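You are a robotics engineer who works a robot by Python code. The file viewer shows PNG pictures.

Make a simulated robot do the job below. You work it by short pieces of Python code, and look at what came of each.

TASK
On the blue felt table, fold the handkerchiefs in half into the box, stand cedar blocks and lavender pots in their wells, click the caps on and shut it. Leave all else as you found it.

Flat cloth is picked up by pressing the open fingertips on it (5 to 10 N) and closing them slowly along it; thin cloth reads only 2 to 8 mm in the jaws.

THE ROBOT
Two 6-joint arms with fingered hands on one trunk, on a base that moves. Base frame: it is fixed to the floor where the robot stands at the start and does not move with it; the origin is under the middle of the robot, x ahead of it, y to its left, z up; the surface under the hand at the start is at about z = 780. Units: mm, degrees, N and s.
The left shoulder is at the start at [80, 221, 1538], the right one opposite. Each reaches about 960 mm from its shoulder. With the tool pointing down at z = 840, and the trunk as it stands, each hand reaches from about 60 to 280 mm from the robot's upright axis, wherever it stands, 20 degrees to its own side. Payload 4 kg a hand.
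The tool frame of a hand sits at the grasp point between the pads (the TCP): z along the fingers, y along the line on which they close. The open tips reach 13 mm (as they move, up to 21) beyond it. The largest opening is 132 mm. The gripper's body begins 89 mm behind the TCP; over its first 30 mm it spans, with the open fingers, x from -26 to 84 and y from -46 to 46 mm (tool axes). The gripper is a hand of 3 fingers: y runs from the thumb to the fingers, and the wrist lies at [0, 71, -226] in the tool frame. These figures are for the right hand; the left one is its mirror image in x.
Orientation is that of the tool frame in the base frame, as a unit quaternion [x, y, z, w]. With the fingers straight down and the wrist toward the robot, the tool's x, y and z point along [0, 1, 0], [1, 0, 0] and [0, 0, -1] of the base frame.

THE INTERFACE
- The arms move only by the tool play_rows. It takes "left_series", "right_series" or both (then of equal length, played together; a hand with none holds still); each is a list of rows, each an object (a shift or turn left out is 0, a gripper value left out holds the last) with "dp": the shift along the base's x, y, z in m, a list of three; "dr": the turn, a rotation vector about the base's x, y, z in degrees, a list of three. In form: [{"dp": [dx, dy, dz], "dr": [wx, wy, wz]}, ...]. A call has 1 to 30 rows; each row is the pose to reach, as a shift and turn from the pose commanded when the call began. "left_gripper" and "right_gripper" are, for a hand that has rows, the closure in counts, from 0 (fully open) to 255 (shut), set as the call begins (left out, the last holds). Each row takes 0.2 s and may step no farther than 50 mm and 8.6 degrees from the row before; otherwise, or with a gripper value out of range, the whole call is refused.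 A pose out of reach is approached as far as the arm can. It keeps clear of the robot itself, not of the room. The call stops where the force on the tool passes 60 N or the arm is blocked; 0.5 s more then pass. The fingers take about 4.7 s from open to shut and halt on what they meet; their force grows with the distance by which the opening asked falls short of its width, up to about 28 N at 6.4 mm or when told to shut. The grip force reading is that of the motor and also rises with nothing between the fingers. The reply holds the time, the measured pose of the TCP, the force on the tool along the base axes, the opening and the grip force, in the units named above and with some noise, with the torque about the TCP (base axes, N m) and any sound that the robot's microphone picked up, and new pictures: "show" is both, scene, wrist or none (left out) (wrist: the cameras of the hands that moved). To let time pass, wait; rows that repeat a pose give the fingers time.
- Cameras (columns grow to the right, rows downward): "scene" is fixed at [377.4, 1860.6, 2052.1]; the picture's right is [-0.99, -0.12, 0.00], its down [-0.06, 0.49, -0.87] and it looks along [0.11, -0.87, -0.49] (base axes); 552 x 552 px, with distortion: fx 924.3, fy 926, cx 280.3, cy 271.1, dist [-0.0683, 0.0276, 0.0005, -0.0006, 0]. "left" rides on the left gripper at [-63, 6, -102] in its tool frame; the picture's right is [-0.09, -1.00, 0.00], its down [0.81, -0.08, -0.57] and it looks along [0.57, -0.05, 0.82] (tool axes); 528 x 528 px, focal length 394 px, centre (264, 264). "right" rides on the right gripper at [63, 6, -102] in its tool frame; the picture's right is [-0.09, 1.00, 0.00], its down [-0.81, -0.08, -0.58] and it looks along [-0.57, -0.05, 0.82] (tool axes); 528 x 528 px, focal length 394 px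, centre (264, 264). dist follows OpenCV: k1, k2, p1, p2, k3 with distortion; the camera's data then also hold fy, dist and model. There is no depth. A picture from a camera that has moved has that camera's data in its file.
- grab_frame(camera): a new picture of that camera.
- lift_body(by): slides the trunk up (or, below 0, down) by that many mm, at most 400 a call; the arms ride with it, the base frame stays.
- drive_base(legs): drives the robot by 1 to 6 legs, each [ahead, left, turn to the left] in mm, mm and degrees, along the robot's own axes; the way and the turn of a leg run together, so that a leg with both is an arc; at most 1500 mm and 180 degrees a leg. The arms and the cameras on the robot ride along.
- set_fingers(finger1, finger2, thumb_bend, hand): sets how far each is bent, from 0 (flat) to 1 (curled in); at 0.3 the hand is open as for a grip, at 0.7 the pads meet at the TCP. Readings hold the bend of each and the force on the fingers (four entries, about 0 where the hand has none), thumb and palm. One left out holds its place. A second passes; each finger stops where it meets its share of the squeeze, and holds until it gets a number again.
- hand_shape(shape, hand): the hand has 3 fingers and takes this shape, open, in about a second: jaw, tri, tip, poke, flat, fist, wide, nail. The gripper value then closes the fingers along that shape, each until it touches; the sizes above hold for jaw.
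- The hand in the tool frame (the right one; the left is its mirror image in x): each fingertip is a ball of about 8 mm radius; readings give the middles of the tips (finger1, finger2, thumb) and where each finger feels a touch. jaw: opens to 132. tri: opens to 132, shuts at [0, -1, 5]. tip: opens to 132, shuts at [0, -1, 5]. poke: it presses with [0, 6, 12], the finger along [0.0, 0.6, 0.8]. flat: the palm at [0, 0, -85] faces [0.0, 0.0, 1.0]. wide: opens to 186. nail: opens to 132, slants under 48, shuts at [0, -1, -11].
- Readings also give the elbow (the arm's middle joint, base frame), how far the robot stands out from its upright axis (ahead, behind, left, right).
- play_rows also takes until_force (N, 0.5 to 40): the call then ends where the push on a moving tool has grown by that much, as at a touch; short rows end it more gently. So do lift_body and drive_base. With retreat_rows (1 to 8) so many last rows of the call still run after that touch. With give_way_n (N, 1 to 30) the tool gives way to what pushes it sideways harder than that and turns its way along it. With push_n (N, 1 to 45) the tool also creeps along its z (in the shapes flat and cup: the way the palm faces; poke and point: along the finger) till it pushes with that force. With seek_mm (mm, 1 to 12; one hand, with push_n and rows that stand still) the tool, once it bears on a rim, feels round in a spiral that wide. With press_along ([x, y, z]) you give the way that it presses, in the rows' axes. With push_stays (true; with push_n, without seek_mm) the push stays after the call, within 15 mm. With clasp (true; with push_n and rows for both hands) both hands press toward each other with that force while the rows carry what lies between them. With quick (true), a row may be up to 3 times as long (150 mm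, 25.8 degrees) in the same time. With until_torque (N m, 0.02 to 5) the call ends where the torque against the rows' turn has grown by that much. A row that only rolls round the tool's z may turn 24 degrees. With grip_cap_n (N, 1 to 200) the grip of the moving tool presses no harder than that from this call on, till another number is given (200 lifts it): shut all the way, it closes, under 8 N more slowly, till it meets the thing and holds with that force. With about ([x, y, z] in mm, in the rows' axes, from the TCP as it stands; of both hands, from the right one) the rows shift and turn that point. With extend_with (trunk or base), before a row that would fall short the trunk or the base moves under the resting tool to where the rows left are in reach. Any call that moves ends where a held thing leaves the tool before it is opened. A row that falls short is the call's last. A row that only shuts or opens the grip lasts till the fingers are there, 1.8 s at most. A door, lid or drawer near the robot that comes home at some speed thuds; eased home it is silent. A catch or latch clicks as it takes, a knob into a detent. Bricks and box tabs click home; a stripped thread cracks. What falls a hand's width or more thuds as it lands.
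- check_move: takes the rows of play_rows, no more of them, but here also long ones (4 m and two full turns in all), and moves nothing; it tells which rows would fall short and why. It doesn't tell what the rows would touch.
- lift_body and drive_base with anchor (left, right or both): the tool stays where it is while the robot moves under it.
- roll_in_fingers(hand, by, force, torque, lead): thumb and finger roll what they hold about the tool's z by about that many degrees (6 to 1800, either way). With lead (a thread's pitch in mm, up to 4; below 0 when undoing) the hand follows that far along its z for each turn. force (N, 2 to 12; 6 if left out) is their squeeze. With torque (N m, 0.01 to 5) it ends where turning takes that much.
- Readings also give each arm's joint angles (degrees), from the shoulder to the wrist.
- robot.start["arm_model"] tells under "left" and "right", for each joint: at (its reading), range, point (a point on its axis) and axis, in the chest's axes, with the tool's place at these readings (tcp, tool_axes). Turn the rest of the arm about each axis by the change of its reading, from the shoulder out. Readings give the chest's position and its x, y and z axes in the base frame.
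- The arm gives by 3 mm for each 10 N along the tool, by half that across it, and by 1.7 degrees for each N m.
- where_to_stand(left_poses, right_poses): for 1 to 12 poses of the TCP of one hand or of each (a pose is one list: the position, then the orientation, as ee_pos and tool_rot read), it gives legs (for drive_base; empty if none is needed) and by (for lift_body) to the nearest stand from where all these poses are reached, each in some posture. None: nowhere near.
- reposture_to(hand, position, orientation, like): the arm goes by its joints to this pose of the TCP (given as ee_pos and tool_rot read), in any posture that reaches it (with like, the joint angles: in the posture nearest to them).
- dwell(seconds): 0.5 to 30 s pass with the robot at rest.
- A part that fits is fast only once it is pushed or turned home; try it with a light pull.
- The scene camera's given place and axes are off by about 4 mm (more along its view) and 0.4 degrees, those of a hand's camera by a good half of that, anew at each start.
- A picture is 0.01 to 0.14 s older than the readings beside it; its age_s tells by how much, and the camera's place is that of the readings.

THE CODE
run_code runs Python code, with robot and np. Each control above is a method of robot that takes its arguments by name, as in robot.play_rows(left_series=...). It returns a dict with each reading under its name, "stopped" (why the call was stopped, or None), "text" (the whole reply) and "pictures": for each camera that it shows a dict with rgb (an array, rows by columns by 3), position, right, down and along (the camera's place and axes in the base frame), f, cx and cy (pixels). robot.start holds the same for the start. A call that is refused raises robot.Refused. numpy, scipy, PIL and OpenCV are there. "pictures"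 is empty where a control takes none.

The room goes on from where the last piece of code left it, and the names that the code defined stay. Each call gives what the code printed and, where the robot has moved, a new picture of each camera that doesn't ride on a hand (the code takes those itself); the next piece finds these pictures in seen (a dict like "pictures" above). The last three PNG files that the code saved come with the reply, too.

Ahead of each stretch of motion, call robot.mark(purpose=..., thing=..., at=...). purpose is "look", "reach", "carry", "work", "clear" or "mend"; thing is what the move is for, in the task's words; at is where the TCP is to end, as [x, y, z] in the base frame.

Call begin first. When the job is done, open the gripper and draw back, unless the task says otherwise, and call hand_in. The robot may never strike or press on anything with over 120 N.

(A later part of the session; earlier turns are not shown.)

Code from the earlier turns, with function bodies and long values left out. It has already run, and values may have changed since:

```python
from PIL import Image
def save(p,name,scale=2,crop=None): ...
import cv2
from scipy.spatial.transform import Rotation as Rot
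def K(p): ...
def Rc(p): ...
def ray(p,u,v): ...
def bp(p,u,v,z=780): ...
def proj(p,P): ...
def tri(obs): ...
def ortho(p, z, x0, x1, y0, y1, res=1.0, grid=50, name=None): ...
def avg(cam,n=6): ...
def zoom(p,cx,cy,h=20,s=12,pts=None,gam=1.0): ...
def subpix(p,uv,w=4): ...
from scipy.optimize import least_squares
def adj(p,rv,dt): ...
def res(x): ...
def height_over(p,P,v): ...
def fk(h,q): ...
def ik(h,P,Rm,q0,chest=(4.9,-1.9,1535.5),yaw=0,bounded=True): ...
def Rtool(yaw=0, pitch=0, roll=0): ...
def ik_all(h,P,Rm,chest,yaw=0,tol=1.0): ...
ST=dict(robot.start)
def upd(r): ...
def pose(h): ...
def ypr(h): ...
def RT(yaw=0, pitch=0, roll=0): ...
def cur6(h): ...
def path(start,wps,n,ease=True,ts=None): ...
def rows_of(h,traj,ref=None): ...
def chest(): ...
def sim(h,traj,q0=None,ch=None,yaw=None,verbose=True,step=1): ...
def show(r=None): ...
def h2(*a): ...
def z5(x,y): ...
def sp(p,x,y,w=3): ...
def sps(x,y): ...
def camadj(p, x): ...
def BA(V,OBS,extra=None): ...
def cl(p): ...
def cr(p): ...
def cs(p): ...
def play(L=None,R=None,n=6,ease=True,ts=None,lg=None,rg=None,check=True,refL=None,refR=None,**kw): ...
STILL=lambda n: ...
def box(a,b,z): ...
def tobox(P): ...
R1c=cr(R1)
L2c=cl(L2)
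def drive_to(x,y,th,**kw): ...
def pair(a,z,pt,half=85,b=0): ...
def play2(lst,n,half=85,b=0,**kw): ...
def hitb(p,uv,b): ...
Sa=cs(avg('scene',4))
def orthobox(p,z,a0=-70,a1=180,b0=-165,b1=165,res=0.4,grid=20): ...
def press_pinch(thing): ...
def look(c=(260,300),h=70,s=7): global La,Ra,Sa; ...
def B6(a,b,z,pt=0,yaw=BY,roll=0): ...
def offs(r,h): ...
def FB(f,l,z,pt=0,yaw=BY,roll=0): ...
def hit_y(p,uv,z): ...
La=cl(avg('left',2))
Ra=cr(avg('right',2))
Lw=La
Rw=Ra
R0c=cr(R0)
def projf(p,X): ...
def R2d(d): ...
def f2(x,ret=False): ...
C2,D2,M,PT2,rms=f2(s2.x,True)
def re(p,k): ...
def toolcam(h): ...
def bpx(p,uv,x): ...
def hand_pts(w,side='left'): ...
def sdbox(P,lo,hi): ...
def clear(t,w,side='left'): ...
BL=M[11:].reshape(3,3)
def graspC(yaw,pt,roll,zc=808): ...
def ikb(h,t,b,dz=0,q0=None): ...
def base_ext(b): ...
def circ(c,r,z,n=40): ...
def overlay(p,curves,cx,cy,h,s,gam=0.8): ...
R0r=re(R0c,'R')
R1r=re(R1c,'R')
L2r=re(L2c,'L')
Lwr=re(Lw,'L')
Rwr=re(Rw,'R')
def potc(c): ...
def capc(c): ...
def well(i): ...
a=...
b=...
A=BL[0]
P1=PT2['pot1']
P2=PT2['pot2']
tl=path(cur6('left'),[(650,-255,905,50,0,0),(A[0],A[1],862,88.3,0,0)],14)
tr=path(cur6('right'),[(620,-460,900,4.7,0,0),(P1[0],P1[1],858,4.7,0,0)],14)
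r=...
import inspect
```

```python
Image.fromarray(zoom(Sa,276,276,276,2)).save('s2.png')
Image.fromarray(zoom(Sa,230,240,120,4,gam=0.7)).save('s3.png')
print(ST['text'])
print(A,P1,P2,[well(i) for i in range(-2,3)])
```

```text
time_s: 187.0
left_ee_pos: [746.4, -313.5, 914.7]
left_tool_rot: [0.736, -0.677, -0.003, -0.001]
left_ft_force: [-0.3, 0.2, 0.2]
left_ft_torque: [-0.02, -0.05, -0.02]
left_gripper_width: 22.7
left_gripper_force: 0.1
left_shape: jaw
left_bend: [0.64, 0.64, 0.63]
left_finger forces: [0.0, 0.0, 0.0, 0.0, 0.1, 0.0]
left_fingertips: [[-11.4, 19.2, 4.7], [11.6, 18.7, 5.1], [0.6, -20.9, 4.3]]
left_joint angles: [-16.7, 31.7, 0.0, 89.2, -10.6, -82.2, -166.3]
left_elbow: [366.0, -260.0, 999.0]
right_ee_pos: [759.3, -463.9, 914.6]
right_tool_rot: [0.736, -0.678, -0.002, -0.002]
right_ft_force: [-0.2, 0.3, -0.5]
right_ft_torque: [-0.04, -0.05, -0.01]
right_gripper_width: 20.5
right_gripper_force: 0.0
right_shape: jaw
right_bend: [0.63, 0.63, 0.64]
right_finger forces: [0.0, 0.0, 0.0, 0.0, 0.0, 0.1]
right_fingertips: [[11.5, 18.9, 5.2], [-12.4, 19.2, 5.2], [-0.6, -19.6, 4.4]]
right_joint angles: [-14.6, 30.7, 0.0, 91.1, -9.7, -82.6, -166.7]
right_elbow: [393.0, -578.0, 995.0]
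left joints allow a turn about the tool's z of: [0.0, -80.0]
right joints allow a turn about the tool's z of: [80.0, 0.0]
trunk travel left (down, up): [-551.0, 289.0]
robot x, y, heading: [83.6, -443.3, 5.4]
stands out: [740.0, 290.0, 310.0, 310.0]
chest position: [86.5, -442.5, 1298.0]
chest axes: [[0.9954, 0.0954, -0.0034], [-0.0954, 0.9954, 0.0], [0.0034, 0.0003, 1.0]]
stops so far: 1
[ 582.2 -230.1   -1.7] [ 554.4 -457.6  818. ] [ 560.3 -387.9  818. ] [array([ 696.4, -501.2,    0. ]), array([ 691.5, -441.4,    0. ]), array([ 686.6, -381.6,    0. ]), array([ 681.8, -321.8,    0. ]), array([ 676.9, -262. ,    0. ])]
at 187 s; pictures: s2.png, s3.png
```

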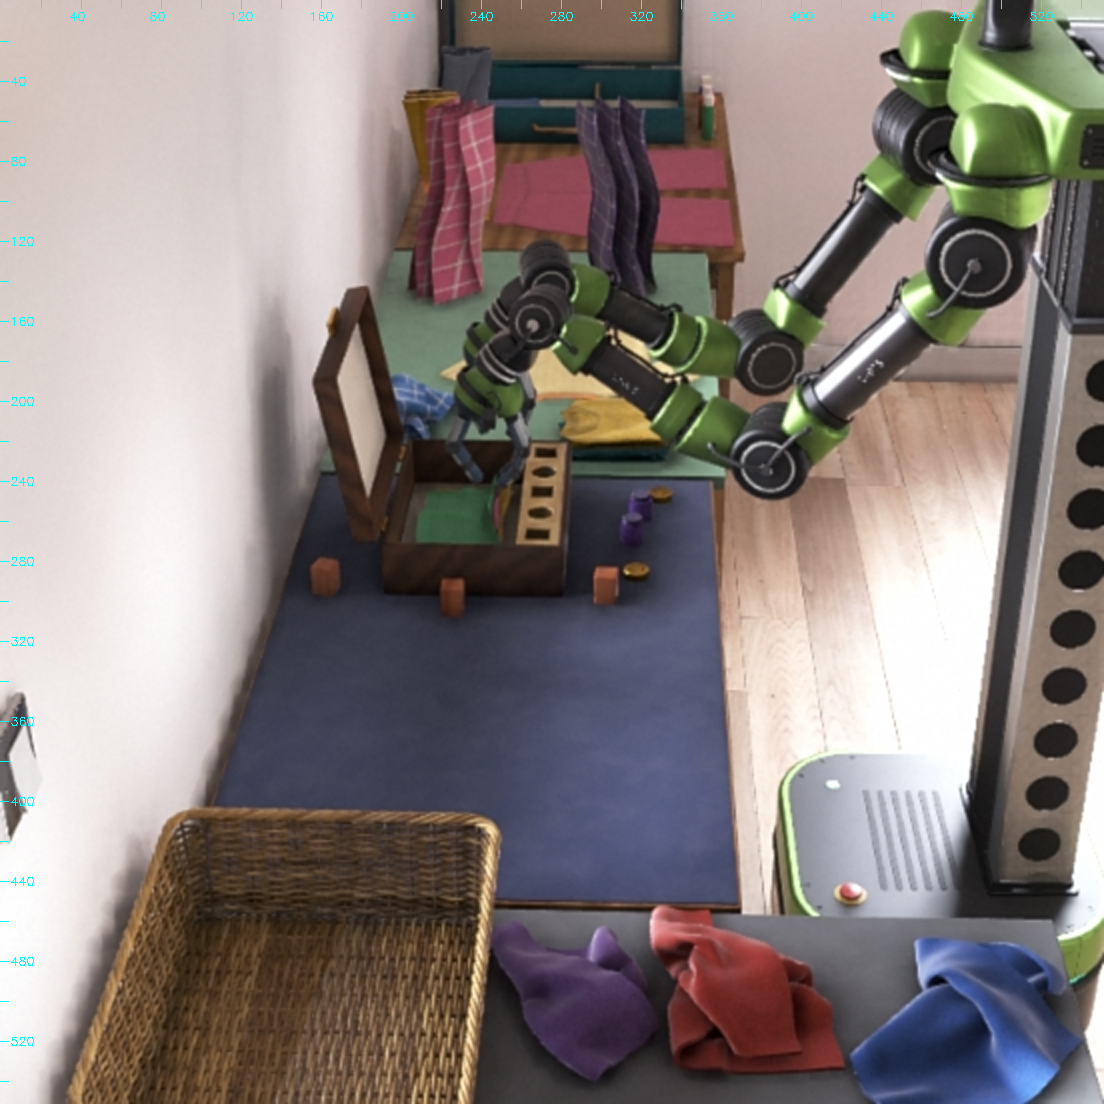

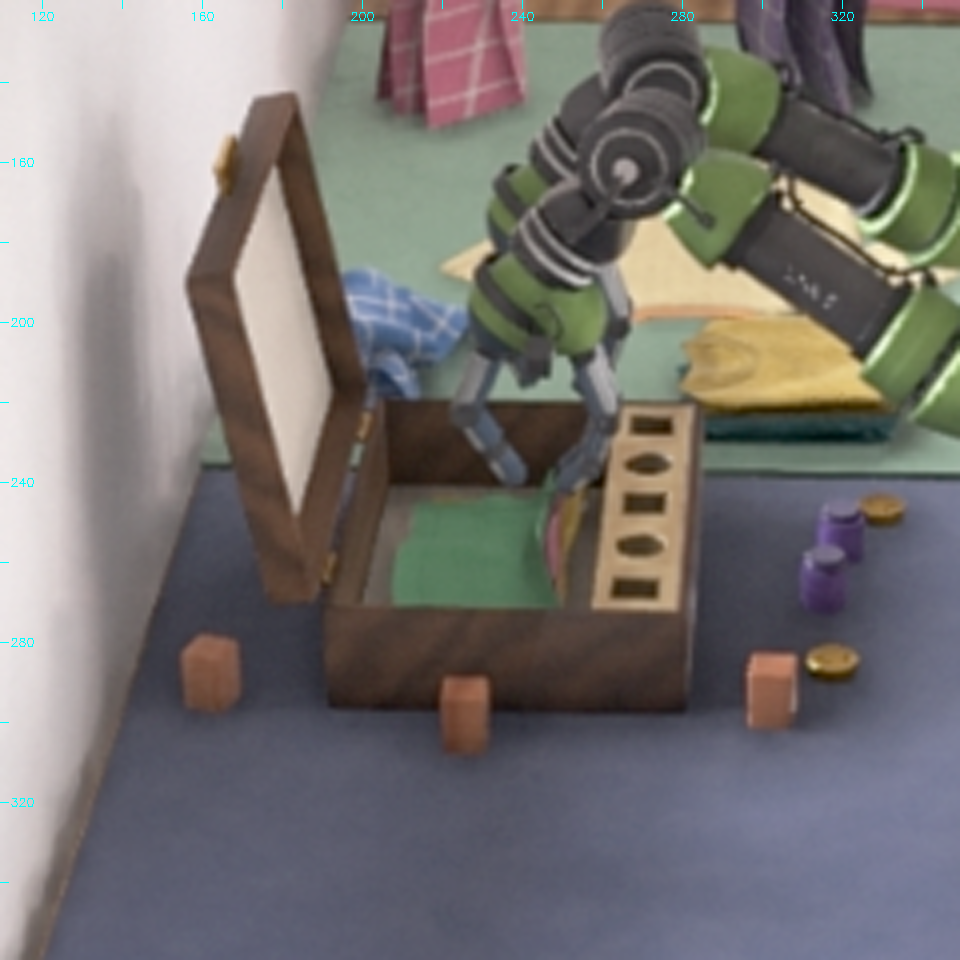

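```python
def blockc(x,y,yaw,z0=779.2,s=27.9,h=41.3):
    c=np.array([[-1,-1],[1,-1],[1,1],[-1,1],[-1,-1]])*s/2@R2d(yaw).T+[x,y]
    out=[np.c_[c,np.full(5,z0)],np.c_[c,np.full(5,z0+h)]]
    for i in range(4): out.append(np.array([[*c[i],z0],[*c[i],z0+h]]))
    return out
def potc(c,z0=779.2): return [circ(c,16.25,z0),circ(c,16.25,z0+30.3),circ(c,13.5,z0+38.8)]
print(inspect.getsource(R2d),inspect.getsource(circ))
for roll in(-6,-10,-14):
    Lw=[(640,-265,905,55,0,roll*0.6),(A[0]-6,A[1],858,88.3,0,roll)]
    tr=path(cur6('left'),Lw,12)
    q,o=sim('left',tr,step=2)
    print([min(clear(t,48).values()) for t in tr])
```

```text
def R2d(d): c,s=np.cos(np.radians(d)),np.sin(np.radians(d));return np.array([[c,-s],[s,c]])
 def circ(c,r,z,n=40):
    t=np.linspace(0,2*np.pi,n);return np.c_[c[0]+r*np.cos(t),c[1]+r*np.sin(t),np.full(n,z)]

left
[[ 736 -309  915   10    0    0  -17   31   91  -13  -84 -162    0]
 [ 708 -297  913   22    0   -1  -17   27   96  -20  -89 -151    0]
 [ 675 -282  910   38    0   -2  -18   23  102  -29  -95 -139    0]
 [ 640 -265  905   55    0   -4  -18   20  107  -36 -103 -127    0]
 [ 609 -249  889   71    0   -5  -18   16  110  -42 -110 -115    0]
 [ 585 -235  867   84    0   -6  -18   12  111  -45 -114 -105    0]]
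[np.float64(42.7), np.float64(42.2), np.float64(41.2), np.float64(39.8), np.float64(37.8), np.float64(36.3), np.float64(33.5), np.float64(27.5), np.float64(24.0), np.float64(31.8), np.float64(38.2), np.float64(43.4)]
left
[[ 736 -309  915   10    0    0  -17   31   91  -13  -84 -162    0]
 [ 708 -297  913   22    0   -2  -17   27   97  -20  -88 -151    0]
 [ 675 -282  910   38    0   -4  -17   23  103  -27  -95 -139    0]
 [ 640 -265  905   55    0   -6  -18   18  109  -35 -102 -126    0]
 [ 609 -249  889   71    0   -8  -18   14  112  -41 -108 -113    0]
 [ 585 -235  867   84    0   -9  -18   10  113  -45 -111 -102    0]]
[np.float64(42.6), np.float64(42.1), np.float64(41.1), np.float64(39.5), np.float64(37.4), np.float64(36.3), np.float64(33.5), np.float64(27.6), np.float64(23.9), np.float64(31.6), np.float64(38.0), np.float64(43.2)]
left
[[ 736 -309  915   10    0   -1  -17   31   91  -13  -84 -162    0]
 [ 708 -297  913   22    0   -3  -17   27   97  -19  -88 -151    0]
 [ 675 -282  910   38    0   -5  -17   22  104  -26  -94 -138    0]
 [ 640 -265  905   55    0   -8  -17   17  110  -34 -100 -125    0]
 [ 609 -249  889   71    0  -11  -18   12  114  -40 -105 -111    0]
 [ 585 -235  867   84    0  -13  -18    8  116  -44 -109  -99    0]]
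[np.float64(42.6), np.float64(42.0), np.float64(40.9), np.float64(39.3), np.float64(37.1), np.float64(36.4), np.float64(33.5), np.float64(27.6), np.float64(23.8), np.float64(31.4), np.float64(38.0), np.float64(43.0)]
at 187 s; pictures: none, as the robot has not moved
```

```python
RA=RT(88.3,0,-10)
gA=np.r_[A[:2],813.3]-RA@np.array([0,0,4.7]);print(gA)
hA=gA+[-4,0,40]
Lw=[(640,-265,905,55,0,-6),tuple(hA)+(88.3,0,-10)]
Rw=[(620,-460,900,4.7,0,0),(P1[0],P1[1],856,4.7,0,0)]
robot.mark(purpose='reach',thing='cedar block and lavender pot',at=[float(x) for x in hA])
r=play(Lw,Rw,11,lg=168,rg=156);show(r)
look()
def ov2(Lc,Rc_,cl_=(264,264),cr_=(264,264),h=130,s=4):
    if Lc is not None: Image.fromarray(overlay(La,Lc,*cl_,h,s)).save('l.png')
    if Rc_ is not None: Image.fromarray(overlay(Ra,Rc_,*cr_,h,s)).save('r.png')
cA=proj(La,[A[0],A[1],800])[0];cP=proj(Ra,[P1[0],P1[1],800])[0]
ov2(blockc(*A),potc(P1),cA,cP,100,5)
```

```text
[ 581.4 -230.1  817.9]
Traceback (most recent call last):
  File "code67", line 7, in <module>
    r=play(Lw,Rw,11,lg=168,rg=156);show(r)
  File "code13", line 15, in play
    return upd(robot.play_rows(**a,**kw))
               ~~~~~~~~~~~~~~~^^^^^^^^^^
Refused: row 5 steps farther than a row can; nothing moved
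at 187 s; pictures: scene
```

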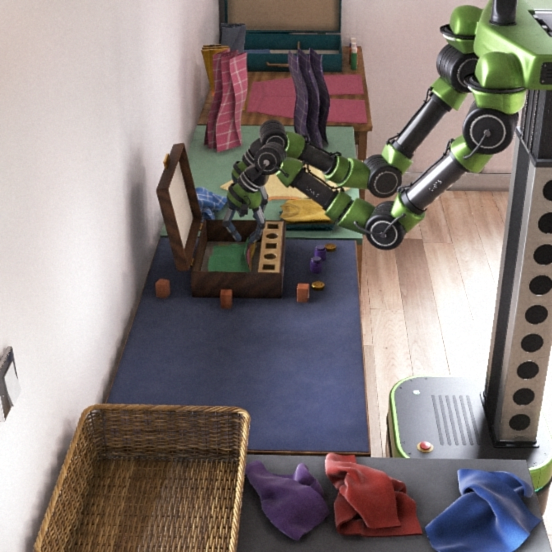

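```python
r=play(Lw,Rw,14,lg=168,rg=156);show(r)
look()
def ov2(Lc,Rc_,cl_=(264,264),cr_=(264,264),h=130,s=4):
    if Lc is not None: Image.fromarray(overlay(La,Lc,*cl_,h,s)).save('l.png')
    if Rc_ is not None: Image.fromarray(overlay(Ra,Rc_,*cr_,h,s)).save('r.png')
cA=proj(La,[A[0],A[1],800])[0];cP=proj(Ra,[P1[0],P1[1],800])[0]
ov2(blockc(*A),potc(P1),cA,cP,100,5)
```

```text
stopped: None t 190.4 base [83.6, -443.3, 5.4] chest [84.6, -442.4, 1298.0]
left [ 577.4 -229.9  858.4   88.2    0.2  -10.1] F [0.3, 0.4, 1.1] w 45.9 gf 0.1 ff [0.0, 0.1, 0.0, 0.1, 0.0, 0.0] 
   tips [[-11.9, 29.3, 4.8], [12.1, 31.3, 4.2], [-0.1, -32.6, 3.6]] q [-17.7, 8.3, 0.0, 113.7, -45.5, -112.5, -97.7]
right [ 553.8 -457.7  856.2    4.6    0.1   -0.2] F [0.8, 0.1, -0.2] w 49.7 gf 0.1 ff [0.0, 0.1, 0.0, 0.0, 0.0, 0.1] 
   tips [[12.8, 32.7, 4.8], [-12.1, 33.0, 5.1], [0.2, -33.9, 5.5]] q [-27.3, 1.7, 0.0, 122.0, -17.9, -87.2, -157.0]
["left joints allow a turn about the tool's z of: [80.0, 0.0]", "right joints allow a turn about the tool's z of: [60.0, -10.0]", 'stops so far: 1']
at 190 s; pictures: scene, s.png, l.png, r.png
```

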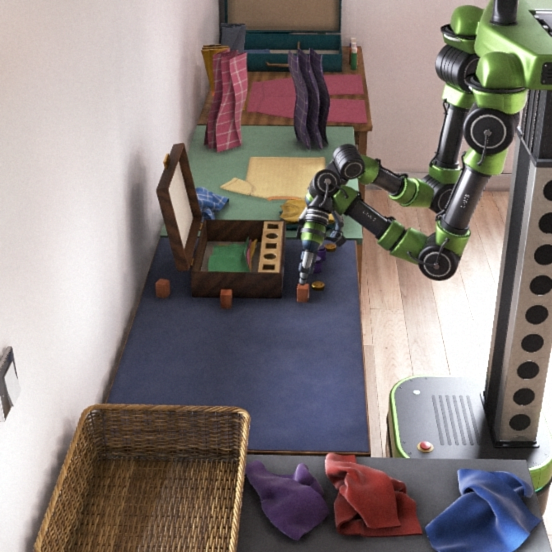

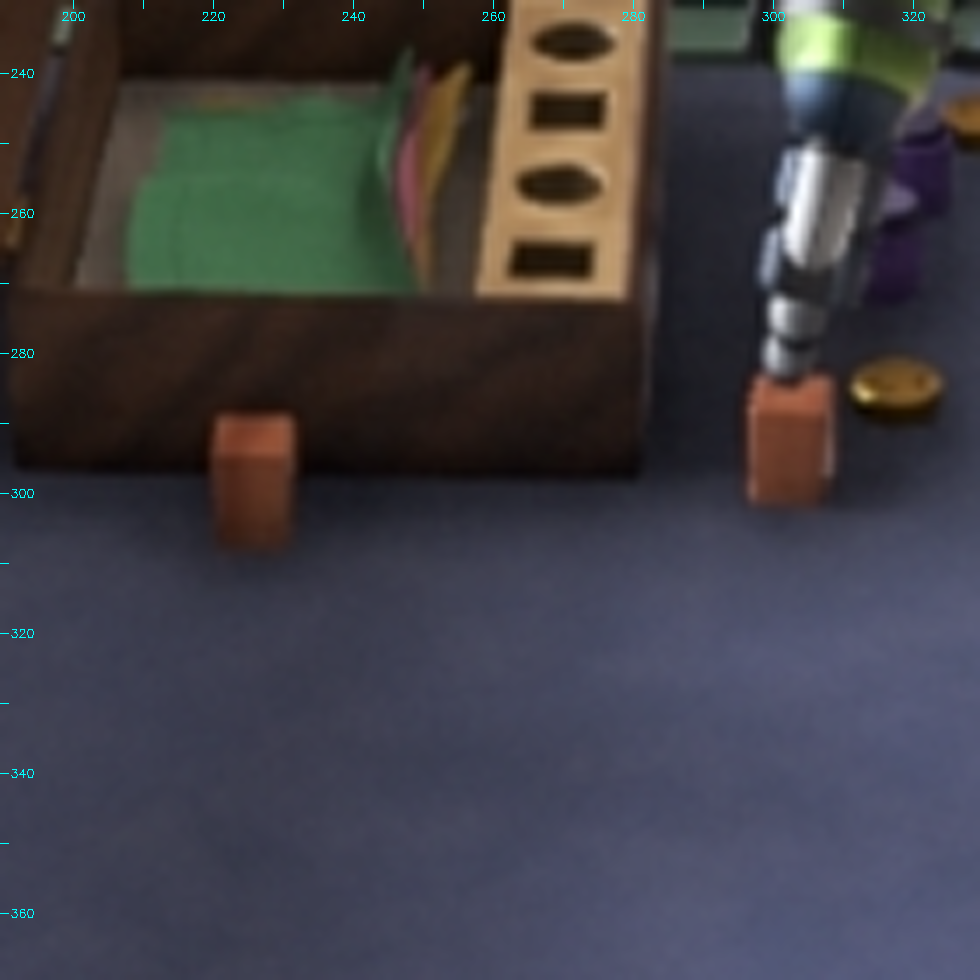

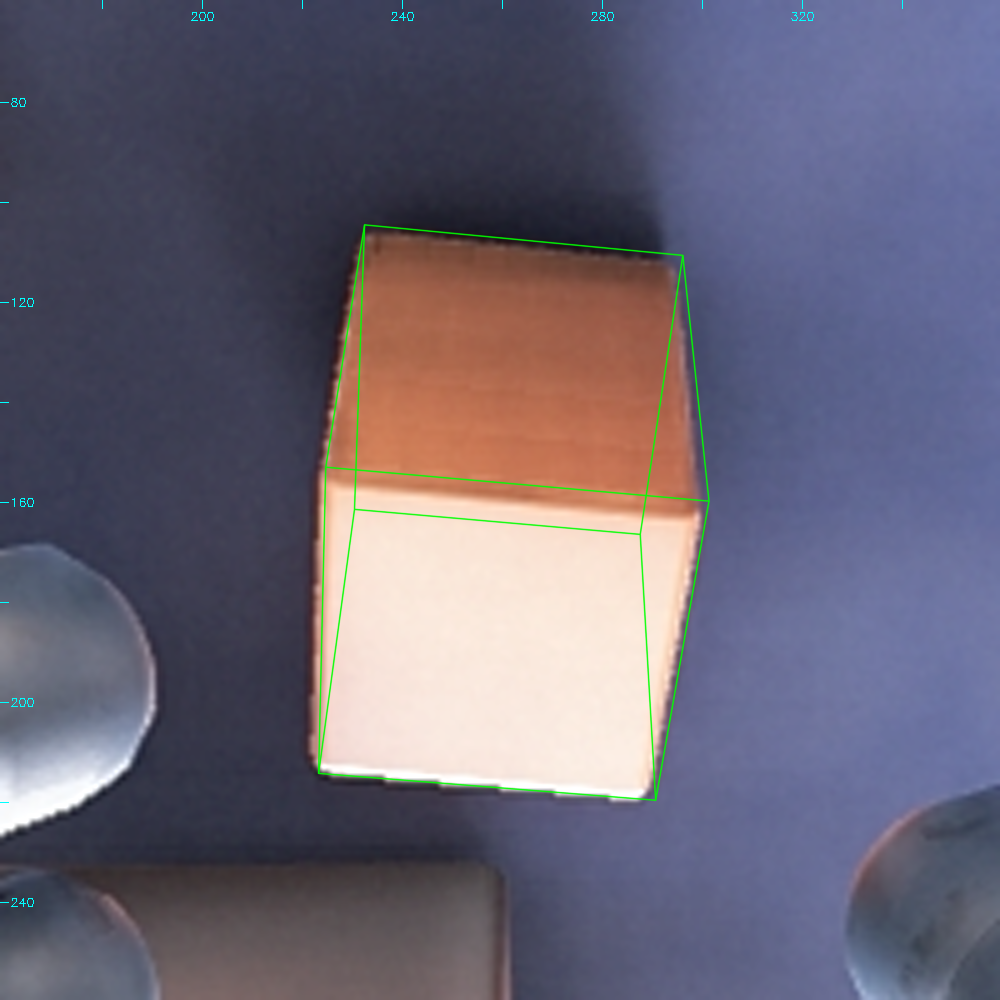

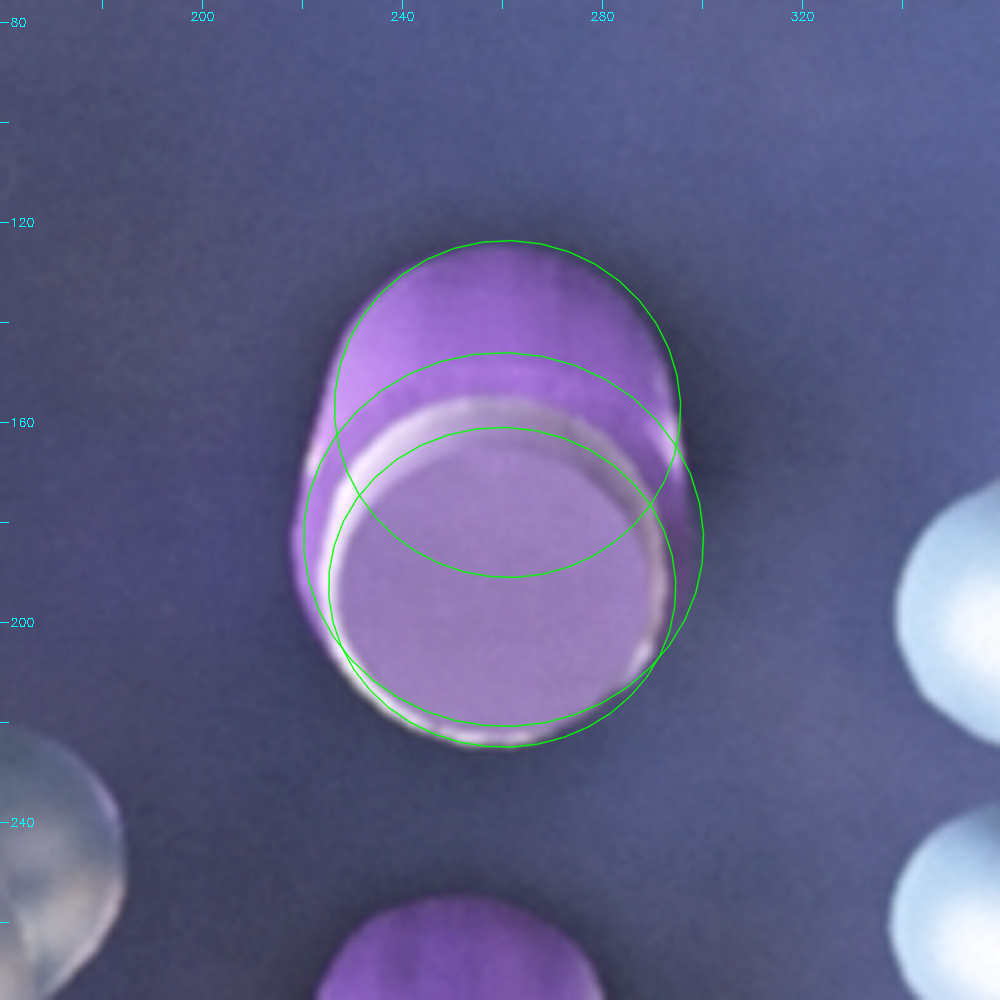

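```python
robot.mark(purpose='reach',thing='cedar block and lavender pot',at=[581.6,-231.3,817.9])
r=play([(581.6,-231.3,817.9,88.3,0,-10)],[(556.7,-457.2,811,4.7,0,0)],4);show(r)
r=upd(robot.play_rows(left_series=STILL(1),right_series=STILL(1),left_gripper=255,right_gripper=255,grip_cap_n=12));show(r)
look()
cA=proj(La,[A[0],A[1],800])[0];cP=proj(Ra,[P1[0],P1[1],800])[0]
ov2(blockc(582.4,-230.7,-1.7),potc((555.2,-457.3)),cA,cP,125,4)
```

```text
stopped: None t 191.8 base [83.6, -443.3, 5.4] chest [84.5, -442.5, 1298.0]
left [ 581.  -231.2  817.7   88.2    0.2  -10. ] F [-0.1, 1.4, 0.4] w 45.9 gf 0.1 ff [0.0, 0.0, 0.1, 0.0, 0.0, 0.0] 
   tips [[-11.9, 29.3, 4.8], [12.1, 31.3, 4.2], [-0.1, -32.6, 3.6]] q [-17.7, 6.5, 0.0, 108.6, -43.8, -107.8, -92.6]
right [ 556.3 -457.6  811.2    4.6   -0.    -0.2] F [0.1, 0.4, 0.0] w 49.7 gf 0.0 ff [0.0, 0.0, 0.1, 0.1, 0.0, 0.0] 
   tips [[12.8, 32.7, 4.8], [-12.1, 33.0, 5.1], [0.2, -33.9, 5.5]] q [-27.1, -0.8, 0.0, 116.6, -18.0, -79.8, -154.8]
["left joints allow a turn about the tool's z of: [80.0, -10.0]", "right joints allow a turn about the tool's z of: [60.0, -10.0]", 'stops so far: 1']
stopped: None t 193.6 base [83.6, -443.3, 5.4] chest [84.5, -442.5, 1297.9]
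left [ 581.3 -231.   817.8   88.2    0.2  -10.1] F [0.0, 1.4, 0.3] w 27.3 gf 12.0 ff [4.8, 5.3, 0.0, 0.1, 10.1, 0.1] 
   tips [[-12.4, 20.4, 4.2], [11.6, 20.3, 5.2], [0.3, -20.0, 2.8]] q [-17.7, 6.5, 0.0, 108.6, -43.8, -107.7, -92.6]
right [ 556.4 -457.5  811.1    4.6   -0.    -0.2] F [0.4, 0.4, -0.1] w 23.5 gf 11.6 ff [6.5, 5.6, 0.1, 0.0, 12.1, 0.0] 
   tips [[12.6, 22.2, 5.1], [-12.4, 21.5, 4.8], [-0.4, -18.6, 4.1]] q [-27.1, -0.8, 0.0, 116.6, -18.0, -79.7, -154.8]
['left_mean force: [0.02, 1.34, 0.55]', 'left_touch: [[-12.5, 14.0, 4.2], [11.4, 13.8, 4.9], [0.5, -14.7, 2.9]]', 'right_mean force: [0.26, 0.35, 0.02]', 'right_touch: [[9.6, 16.5, 5.2], [-9.1, 16.6, 5.0], [1.3, -12.2, 3.7]]', "left joints allow a turn about the tool's z of: [80.0, -10.0]", "right joints allow a turn about the tool's z of: [60.0, -10.0]", 'stops so far: 1']
at 194 s; pictures: scene, s.png, l.png, r.png
```

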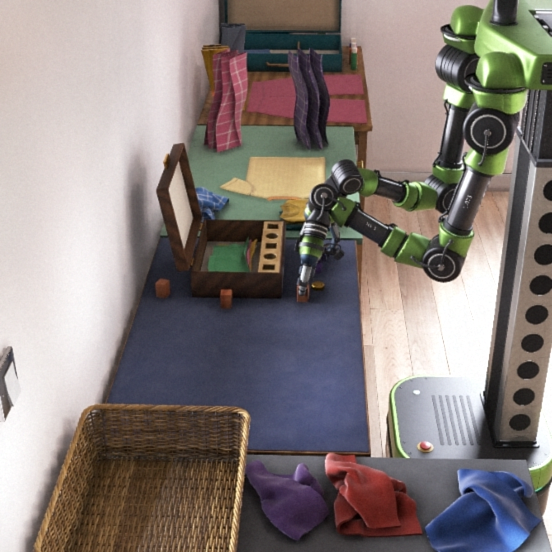

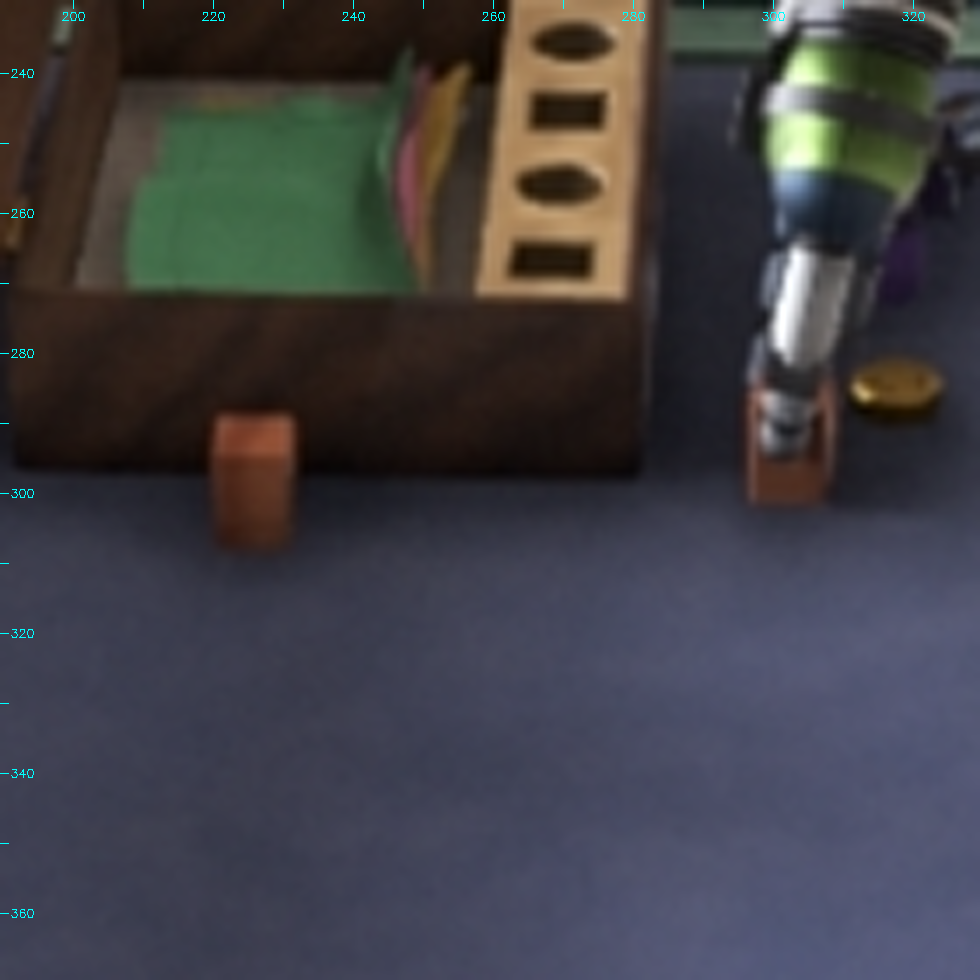

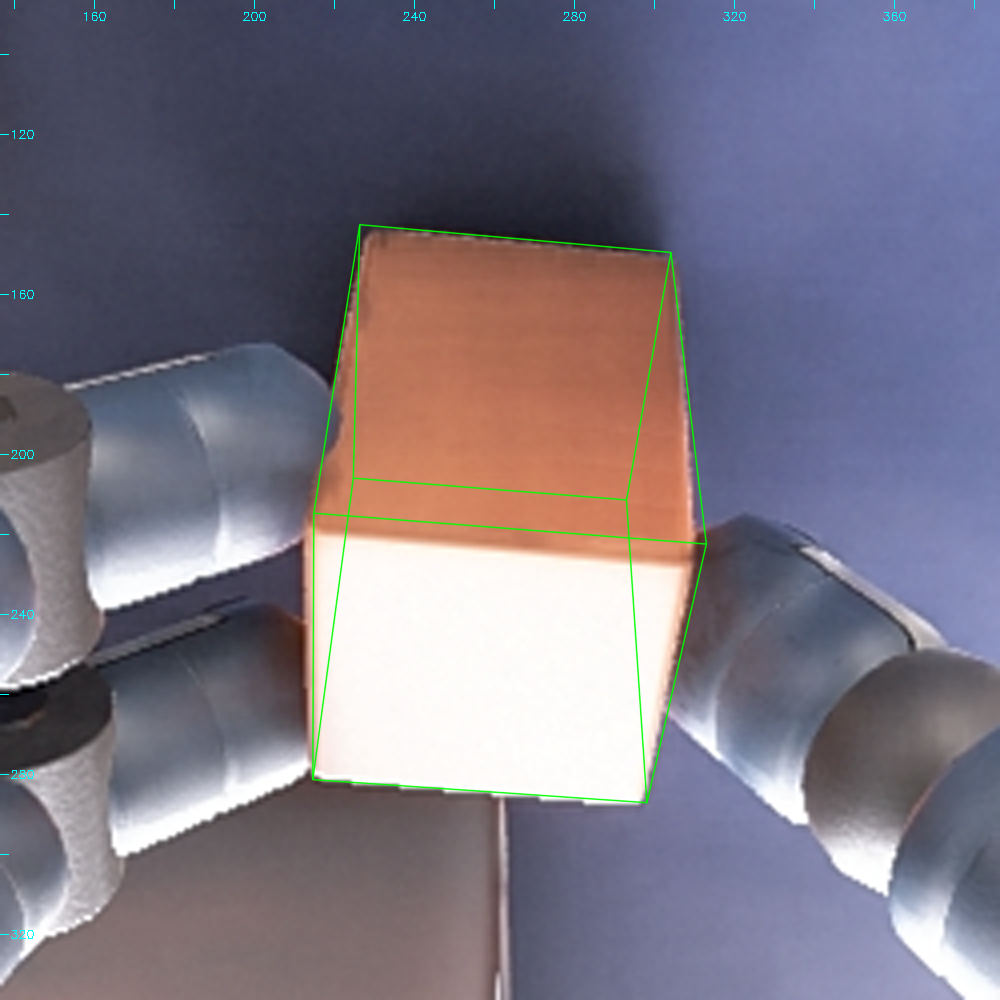

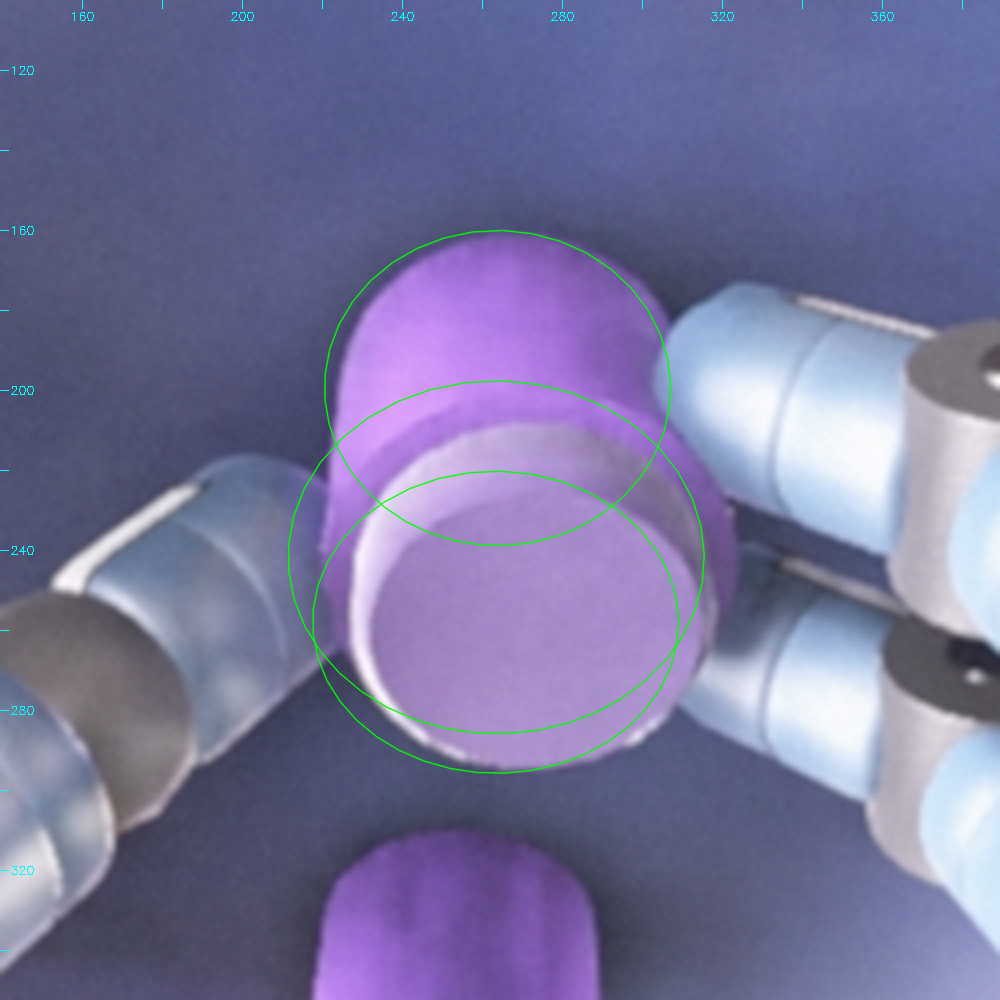

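```python
W2=well(-1)
gL=cur6('left');
RAg=pose('left')[1].copy();pAg=pose('left')[0].copy()
Lw=[(580,-229,845,86,0,-10),(600,-195,895,50,0,-10),(615,-185,908,25,0,-10)]
Rw=[(560,-457,850,4.7,0,0),(615,-450,899,4.7,-1.5,0),(W2[0]+2.5,W2[1],899,4.7,-3,0)]
sim('left',path(cur6('left'),Lw,12),step=2);sim('right',path(cur6('right'),Rw,12),step=2)
robot.mark(purpose='carry',thing='lavender pot',at=[float(W2[0]+2.5),float(W2[1]),899.])
r=play(Lw,Rw,12);show(r)
look()
cP=proj(Ra,[W2[0],W2[1],870])[0]
ov2(None,[circ(W2,17.15,853.4),circ(W2,18.75,855)],None,cP,100,5)
```

```text
left
[[ 580 -230  839   87    0  -10  -17    8  111  -44 -109  -96    0]
 [ 582 -223  863   80    0  -10  -16    8  115  -43 -108 -105    0]
 [ 590 -209  882   67    0  -10  -12    8  118  -36 -101 -119    0]
 [ 599 -196  894   51    0  -10   -7    9  120  -26  -95 -133    0]
 [ 607 -189  903   39    0  -10   -4   10  120  -17  -92 -145    0]
 [ 613 -186  907   29    0  -10   -1   11  119   -9  -90 -155    0]]
right
[[ 557 -457  823    5    0    0  -27    0  118  -17  -82 -156    0]
 [ 560 -457  851    5    0    0  -26    3  120  -17  -86 -157    0]
 [ 582 -454  883    5   -1    0  -25    8  119  -16  -91 -160    0]
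 [ 617 -450  899    5   -2    0  -23   14  114  -14  -92 -162    0]
 [ 651 -446  899    5   -2    0  -21   19  107  -13  -91 -163    0]
 [ 682 -443  899    5   -3    0  -20   23  101  -12  -89 -163    0]]
stopped: None t 196.6 base [83.6, -443.3, 5.4] chest [85.6, -441.9, 1297.9]
left [ 614.9 -185.2  907.4   25.3   -0.3  -10. ] F [-0.3, 0.7, -0.2] w 27.0 gf 11.9 ff [4.8, 5.3, 0.1, 0.0, 10.2, 0.0] 
   tips [[-12.4, 20.4, 4.2], [11.6, 20.3, 5.2], [0.3, -20.0, 2.8]] q [-0.3, 11.1, 0.0, 119.6, -5.5, -90.1, -158.2]
right [ 693.7 -441.6  898.8    4.7   -3.2    0.1] F [-0.2, 1.0, -0.1] w 23.8 gf 11.9 ff [6.6, 6.1, 0.0, 0.0, 12.7, 0.0] 
   tips [[12.6, 22.2, 5.1], [-12.4, 21.5, 4.8], [-0.4, -18.6, 4.1]] q [-19.3, 24.4, 0.0, 99.1, -11.8, -88.3, -163.3]
['left_touch: [[-12.3, 12.7, 4.2], [11.4, 14.4, 5.5], [0.2, -14.3, 3.0]]', 'right_touch: [[8.7, 17.2, 5.7], [-9.1, 15.5, 5.0], [0.5, -11.9, 4.5]]', "left joints allow a turn about the tool's z of: [10.0, -50.0]", "right joints allow a turn about the tool's z of: [70.0, -10.0]", 'stops so far: 1']
at 197 s; pictures: scene, l.png, s.png, r.png
```

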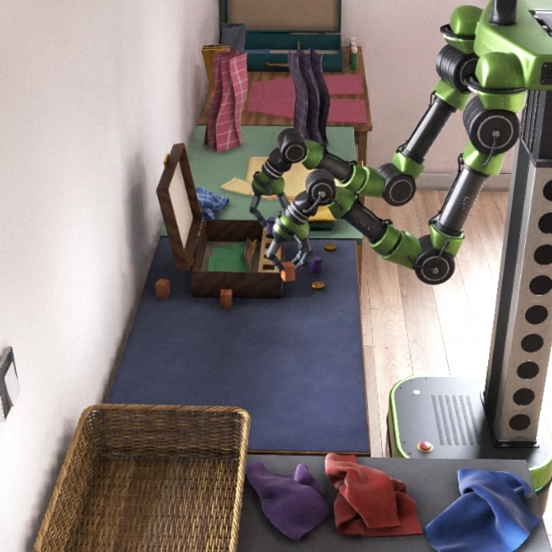

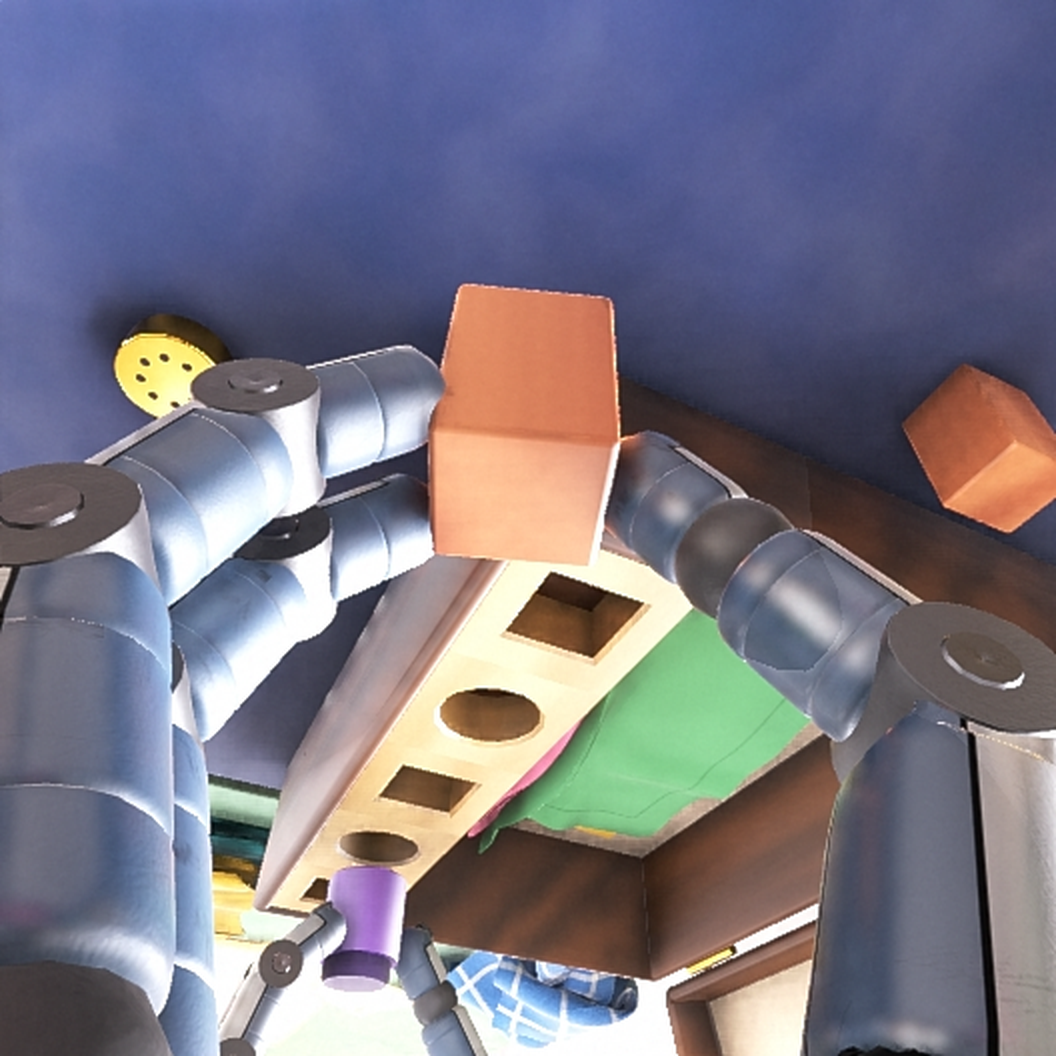

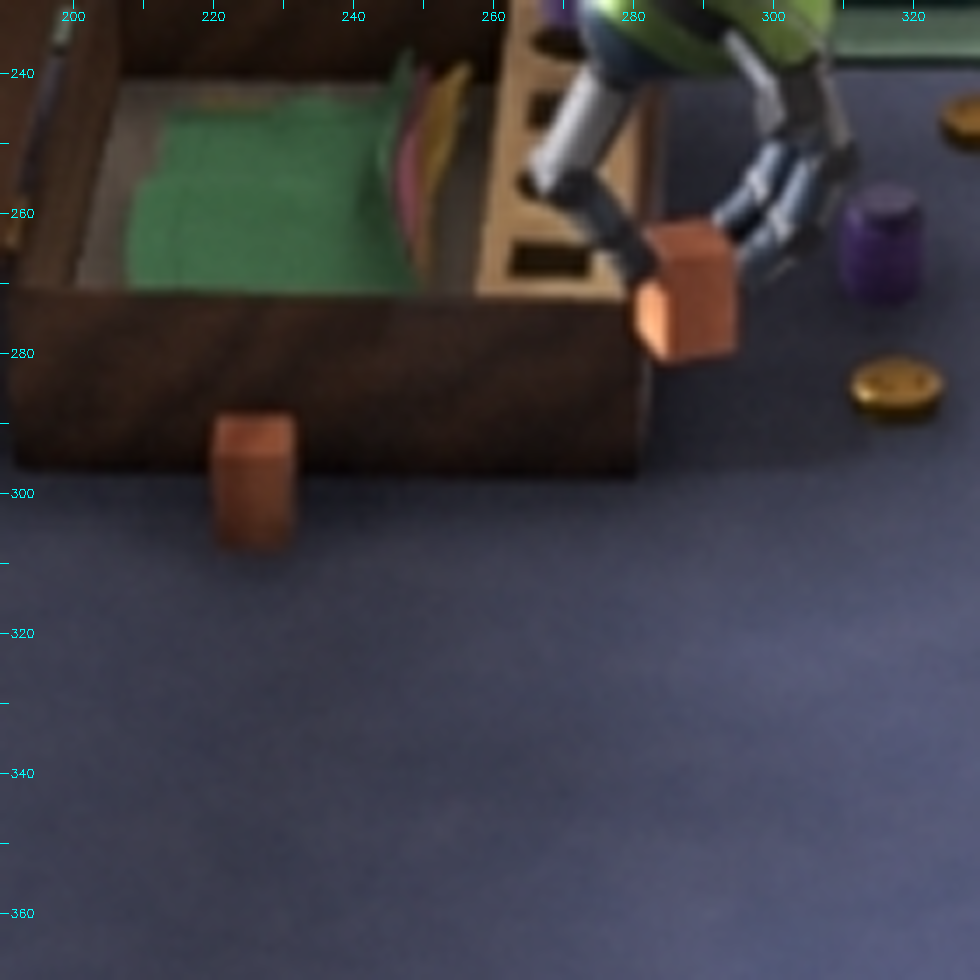

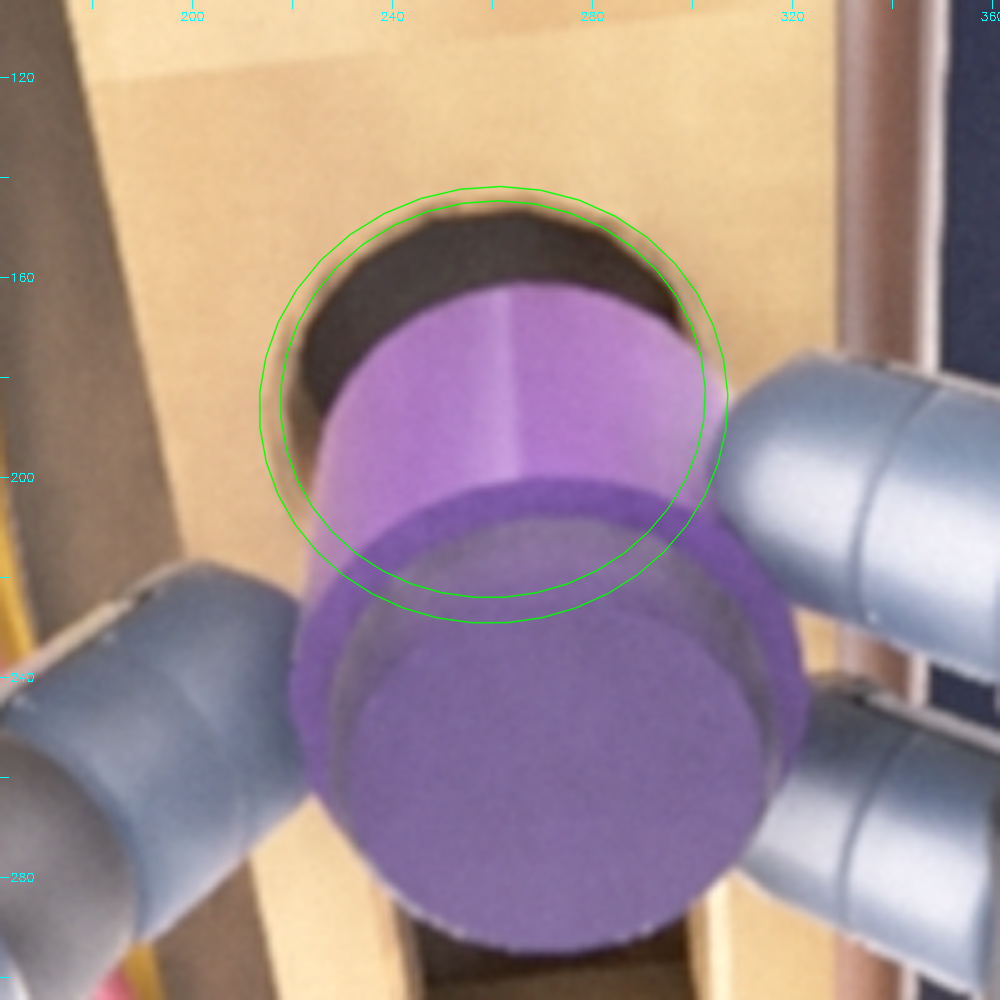

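```python
def Z2P(pts,cx,cy,h,s): return (np.array(pts,float))/s+[int(cx-h),int(cy-h)]-0.5
def curve_dist(p,C,uv):
    U=proj(p,C);a=U[:-1];b=U[1:];d=b-a
    out=[]
    for q in uv:
        t=np.clip(((q-a)*d).sum(1)/np.maximum((d*d).sum(1),1e-9),0,1);e=q-(a+t[:,None]*d);n=np.linalg.norm(e,axis=1);i=n.argmin()
        out.append(n[i]*np.sign(d[i,0]*e[i,1]-d[i,1]*e[i,0]))
    return np.array(out)
def ring(x,r,h,n=90):
    # x: base centre (3), tilt about x, tilt about y
    R=Rot.from_rotvec(np.radians([x[3],x[4],0])).as_matrix();return circ((0,0),r,h,n)@R.T+x[:3]
zp=lambda pts:Z2P(pts,*cP,100,5)
bot=zp([(325,415),(360,358),(420,312),(480,288),(540,281),(600,292),(660,320),(700,352)])
sh=zp([(289,690),(300,620),(345,558),(420,505),(500,481),(560,477),(640,490),(720,530),(780,600),(808,700),(795,770)])
top=zp([(340,775),(365,700),(430,640),(550,605),(680,640),(750,710),(767,780),(735,865),(650,932),(550,953),(450,930),(380,875)])
def res(x):
    return np.r_[curve_dist(Ra,ring(x,x[5],0),bot),curve_dist(Ra,ring(x,x[5],x[6]),sh),curve_dist(Ra,ring(x,x[7],x[8]),top),(x[2]-867)*2,(x[5]-16.25)*3,(x[6]-30.3)*1,(x[8]-39.5)*1]
s_=least_squares(res,[691,-441,867,0,0,16.25,30.3,13,39.5]);print(s_.x.round(2),np.abs(s_.fun).mean());xp=s_.x
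cur=[ring(xp,xp[5],0),ring(xp,xp[5],xp[6]),ring(xp,xp[7],xp[8]),circ(W2,18.75,855)]
Image.fromarray(overlay(Ra,cur,*cP,100,5)).save('r.png')
c2=proj(La,[W2[0],W2[1],880])[0]
Image.fromarray(overlay(La,cur,*c2,50,10)).save('l.png');print(W2)
```

```text
[ 689.3 -440.9  867.    -0.3    1.6   16.3   30.8   12.5   39. ] 0.32410273658720434
[ 691.5 -441.4    0. ]
at 197 s; pictures: r.png, l.png
```

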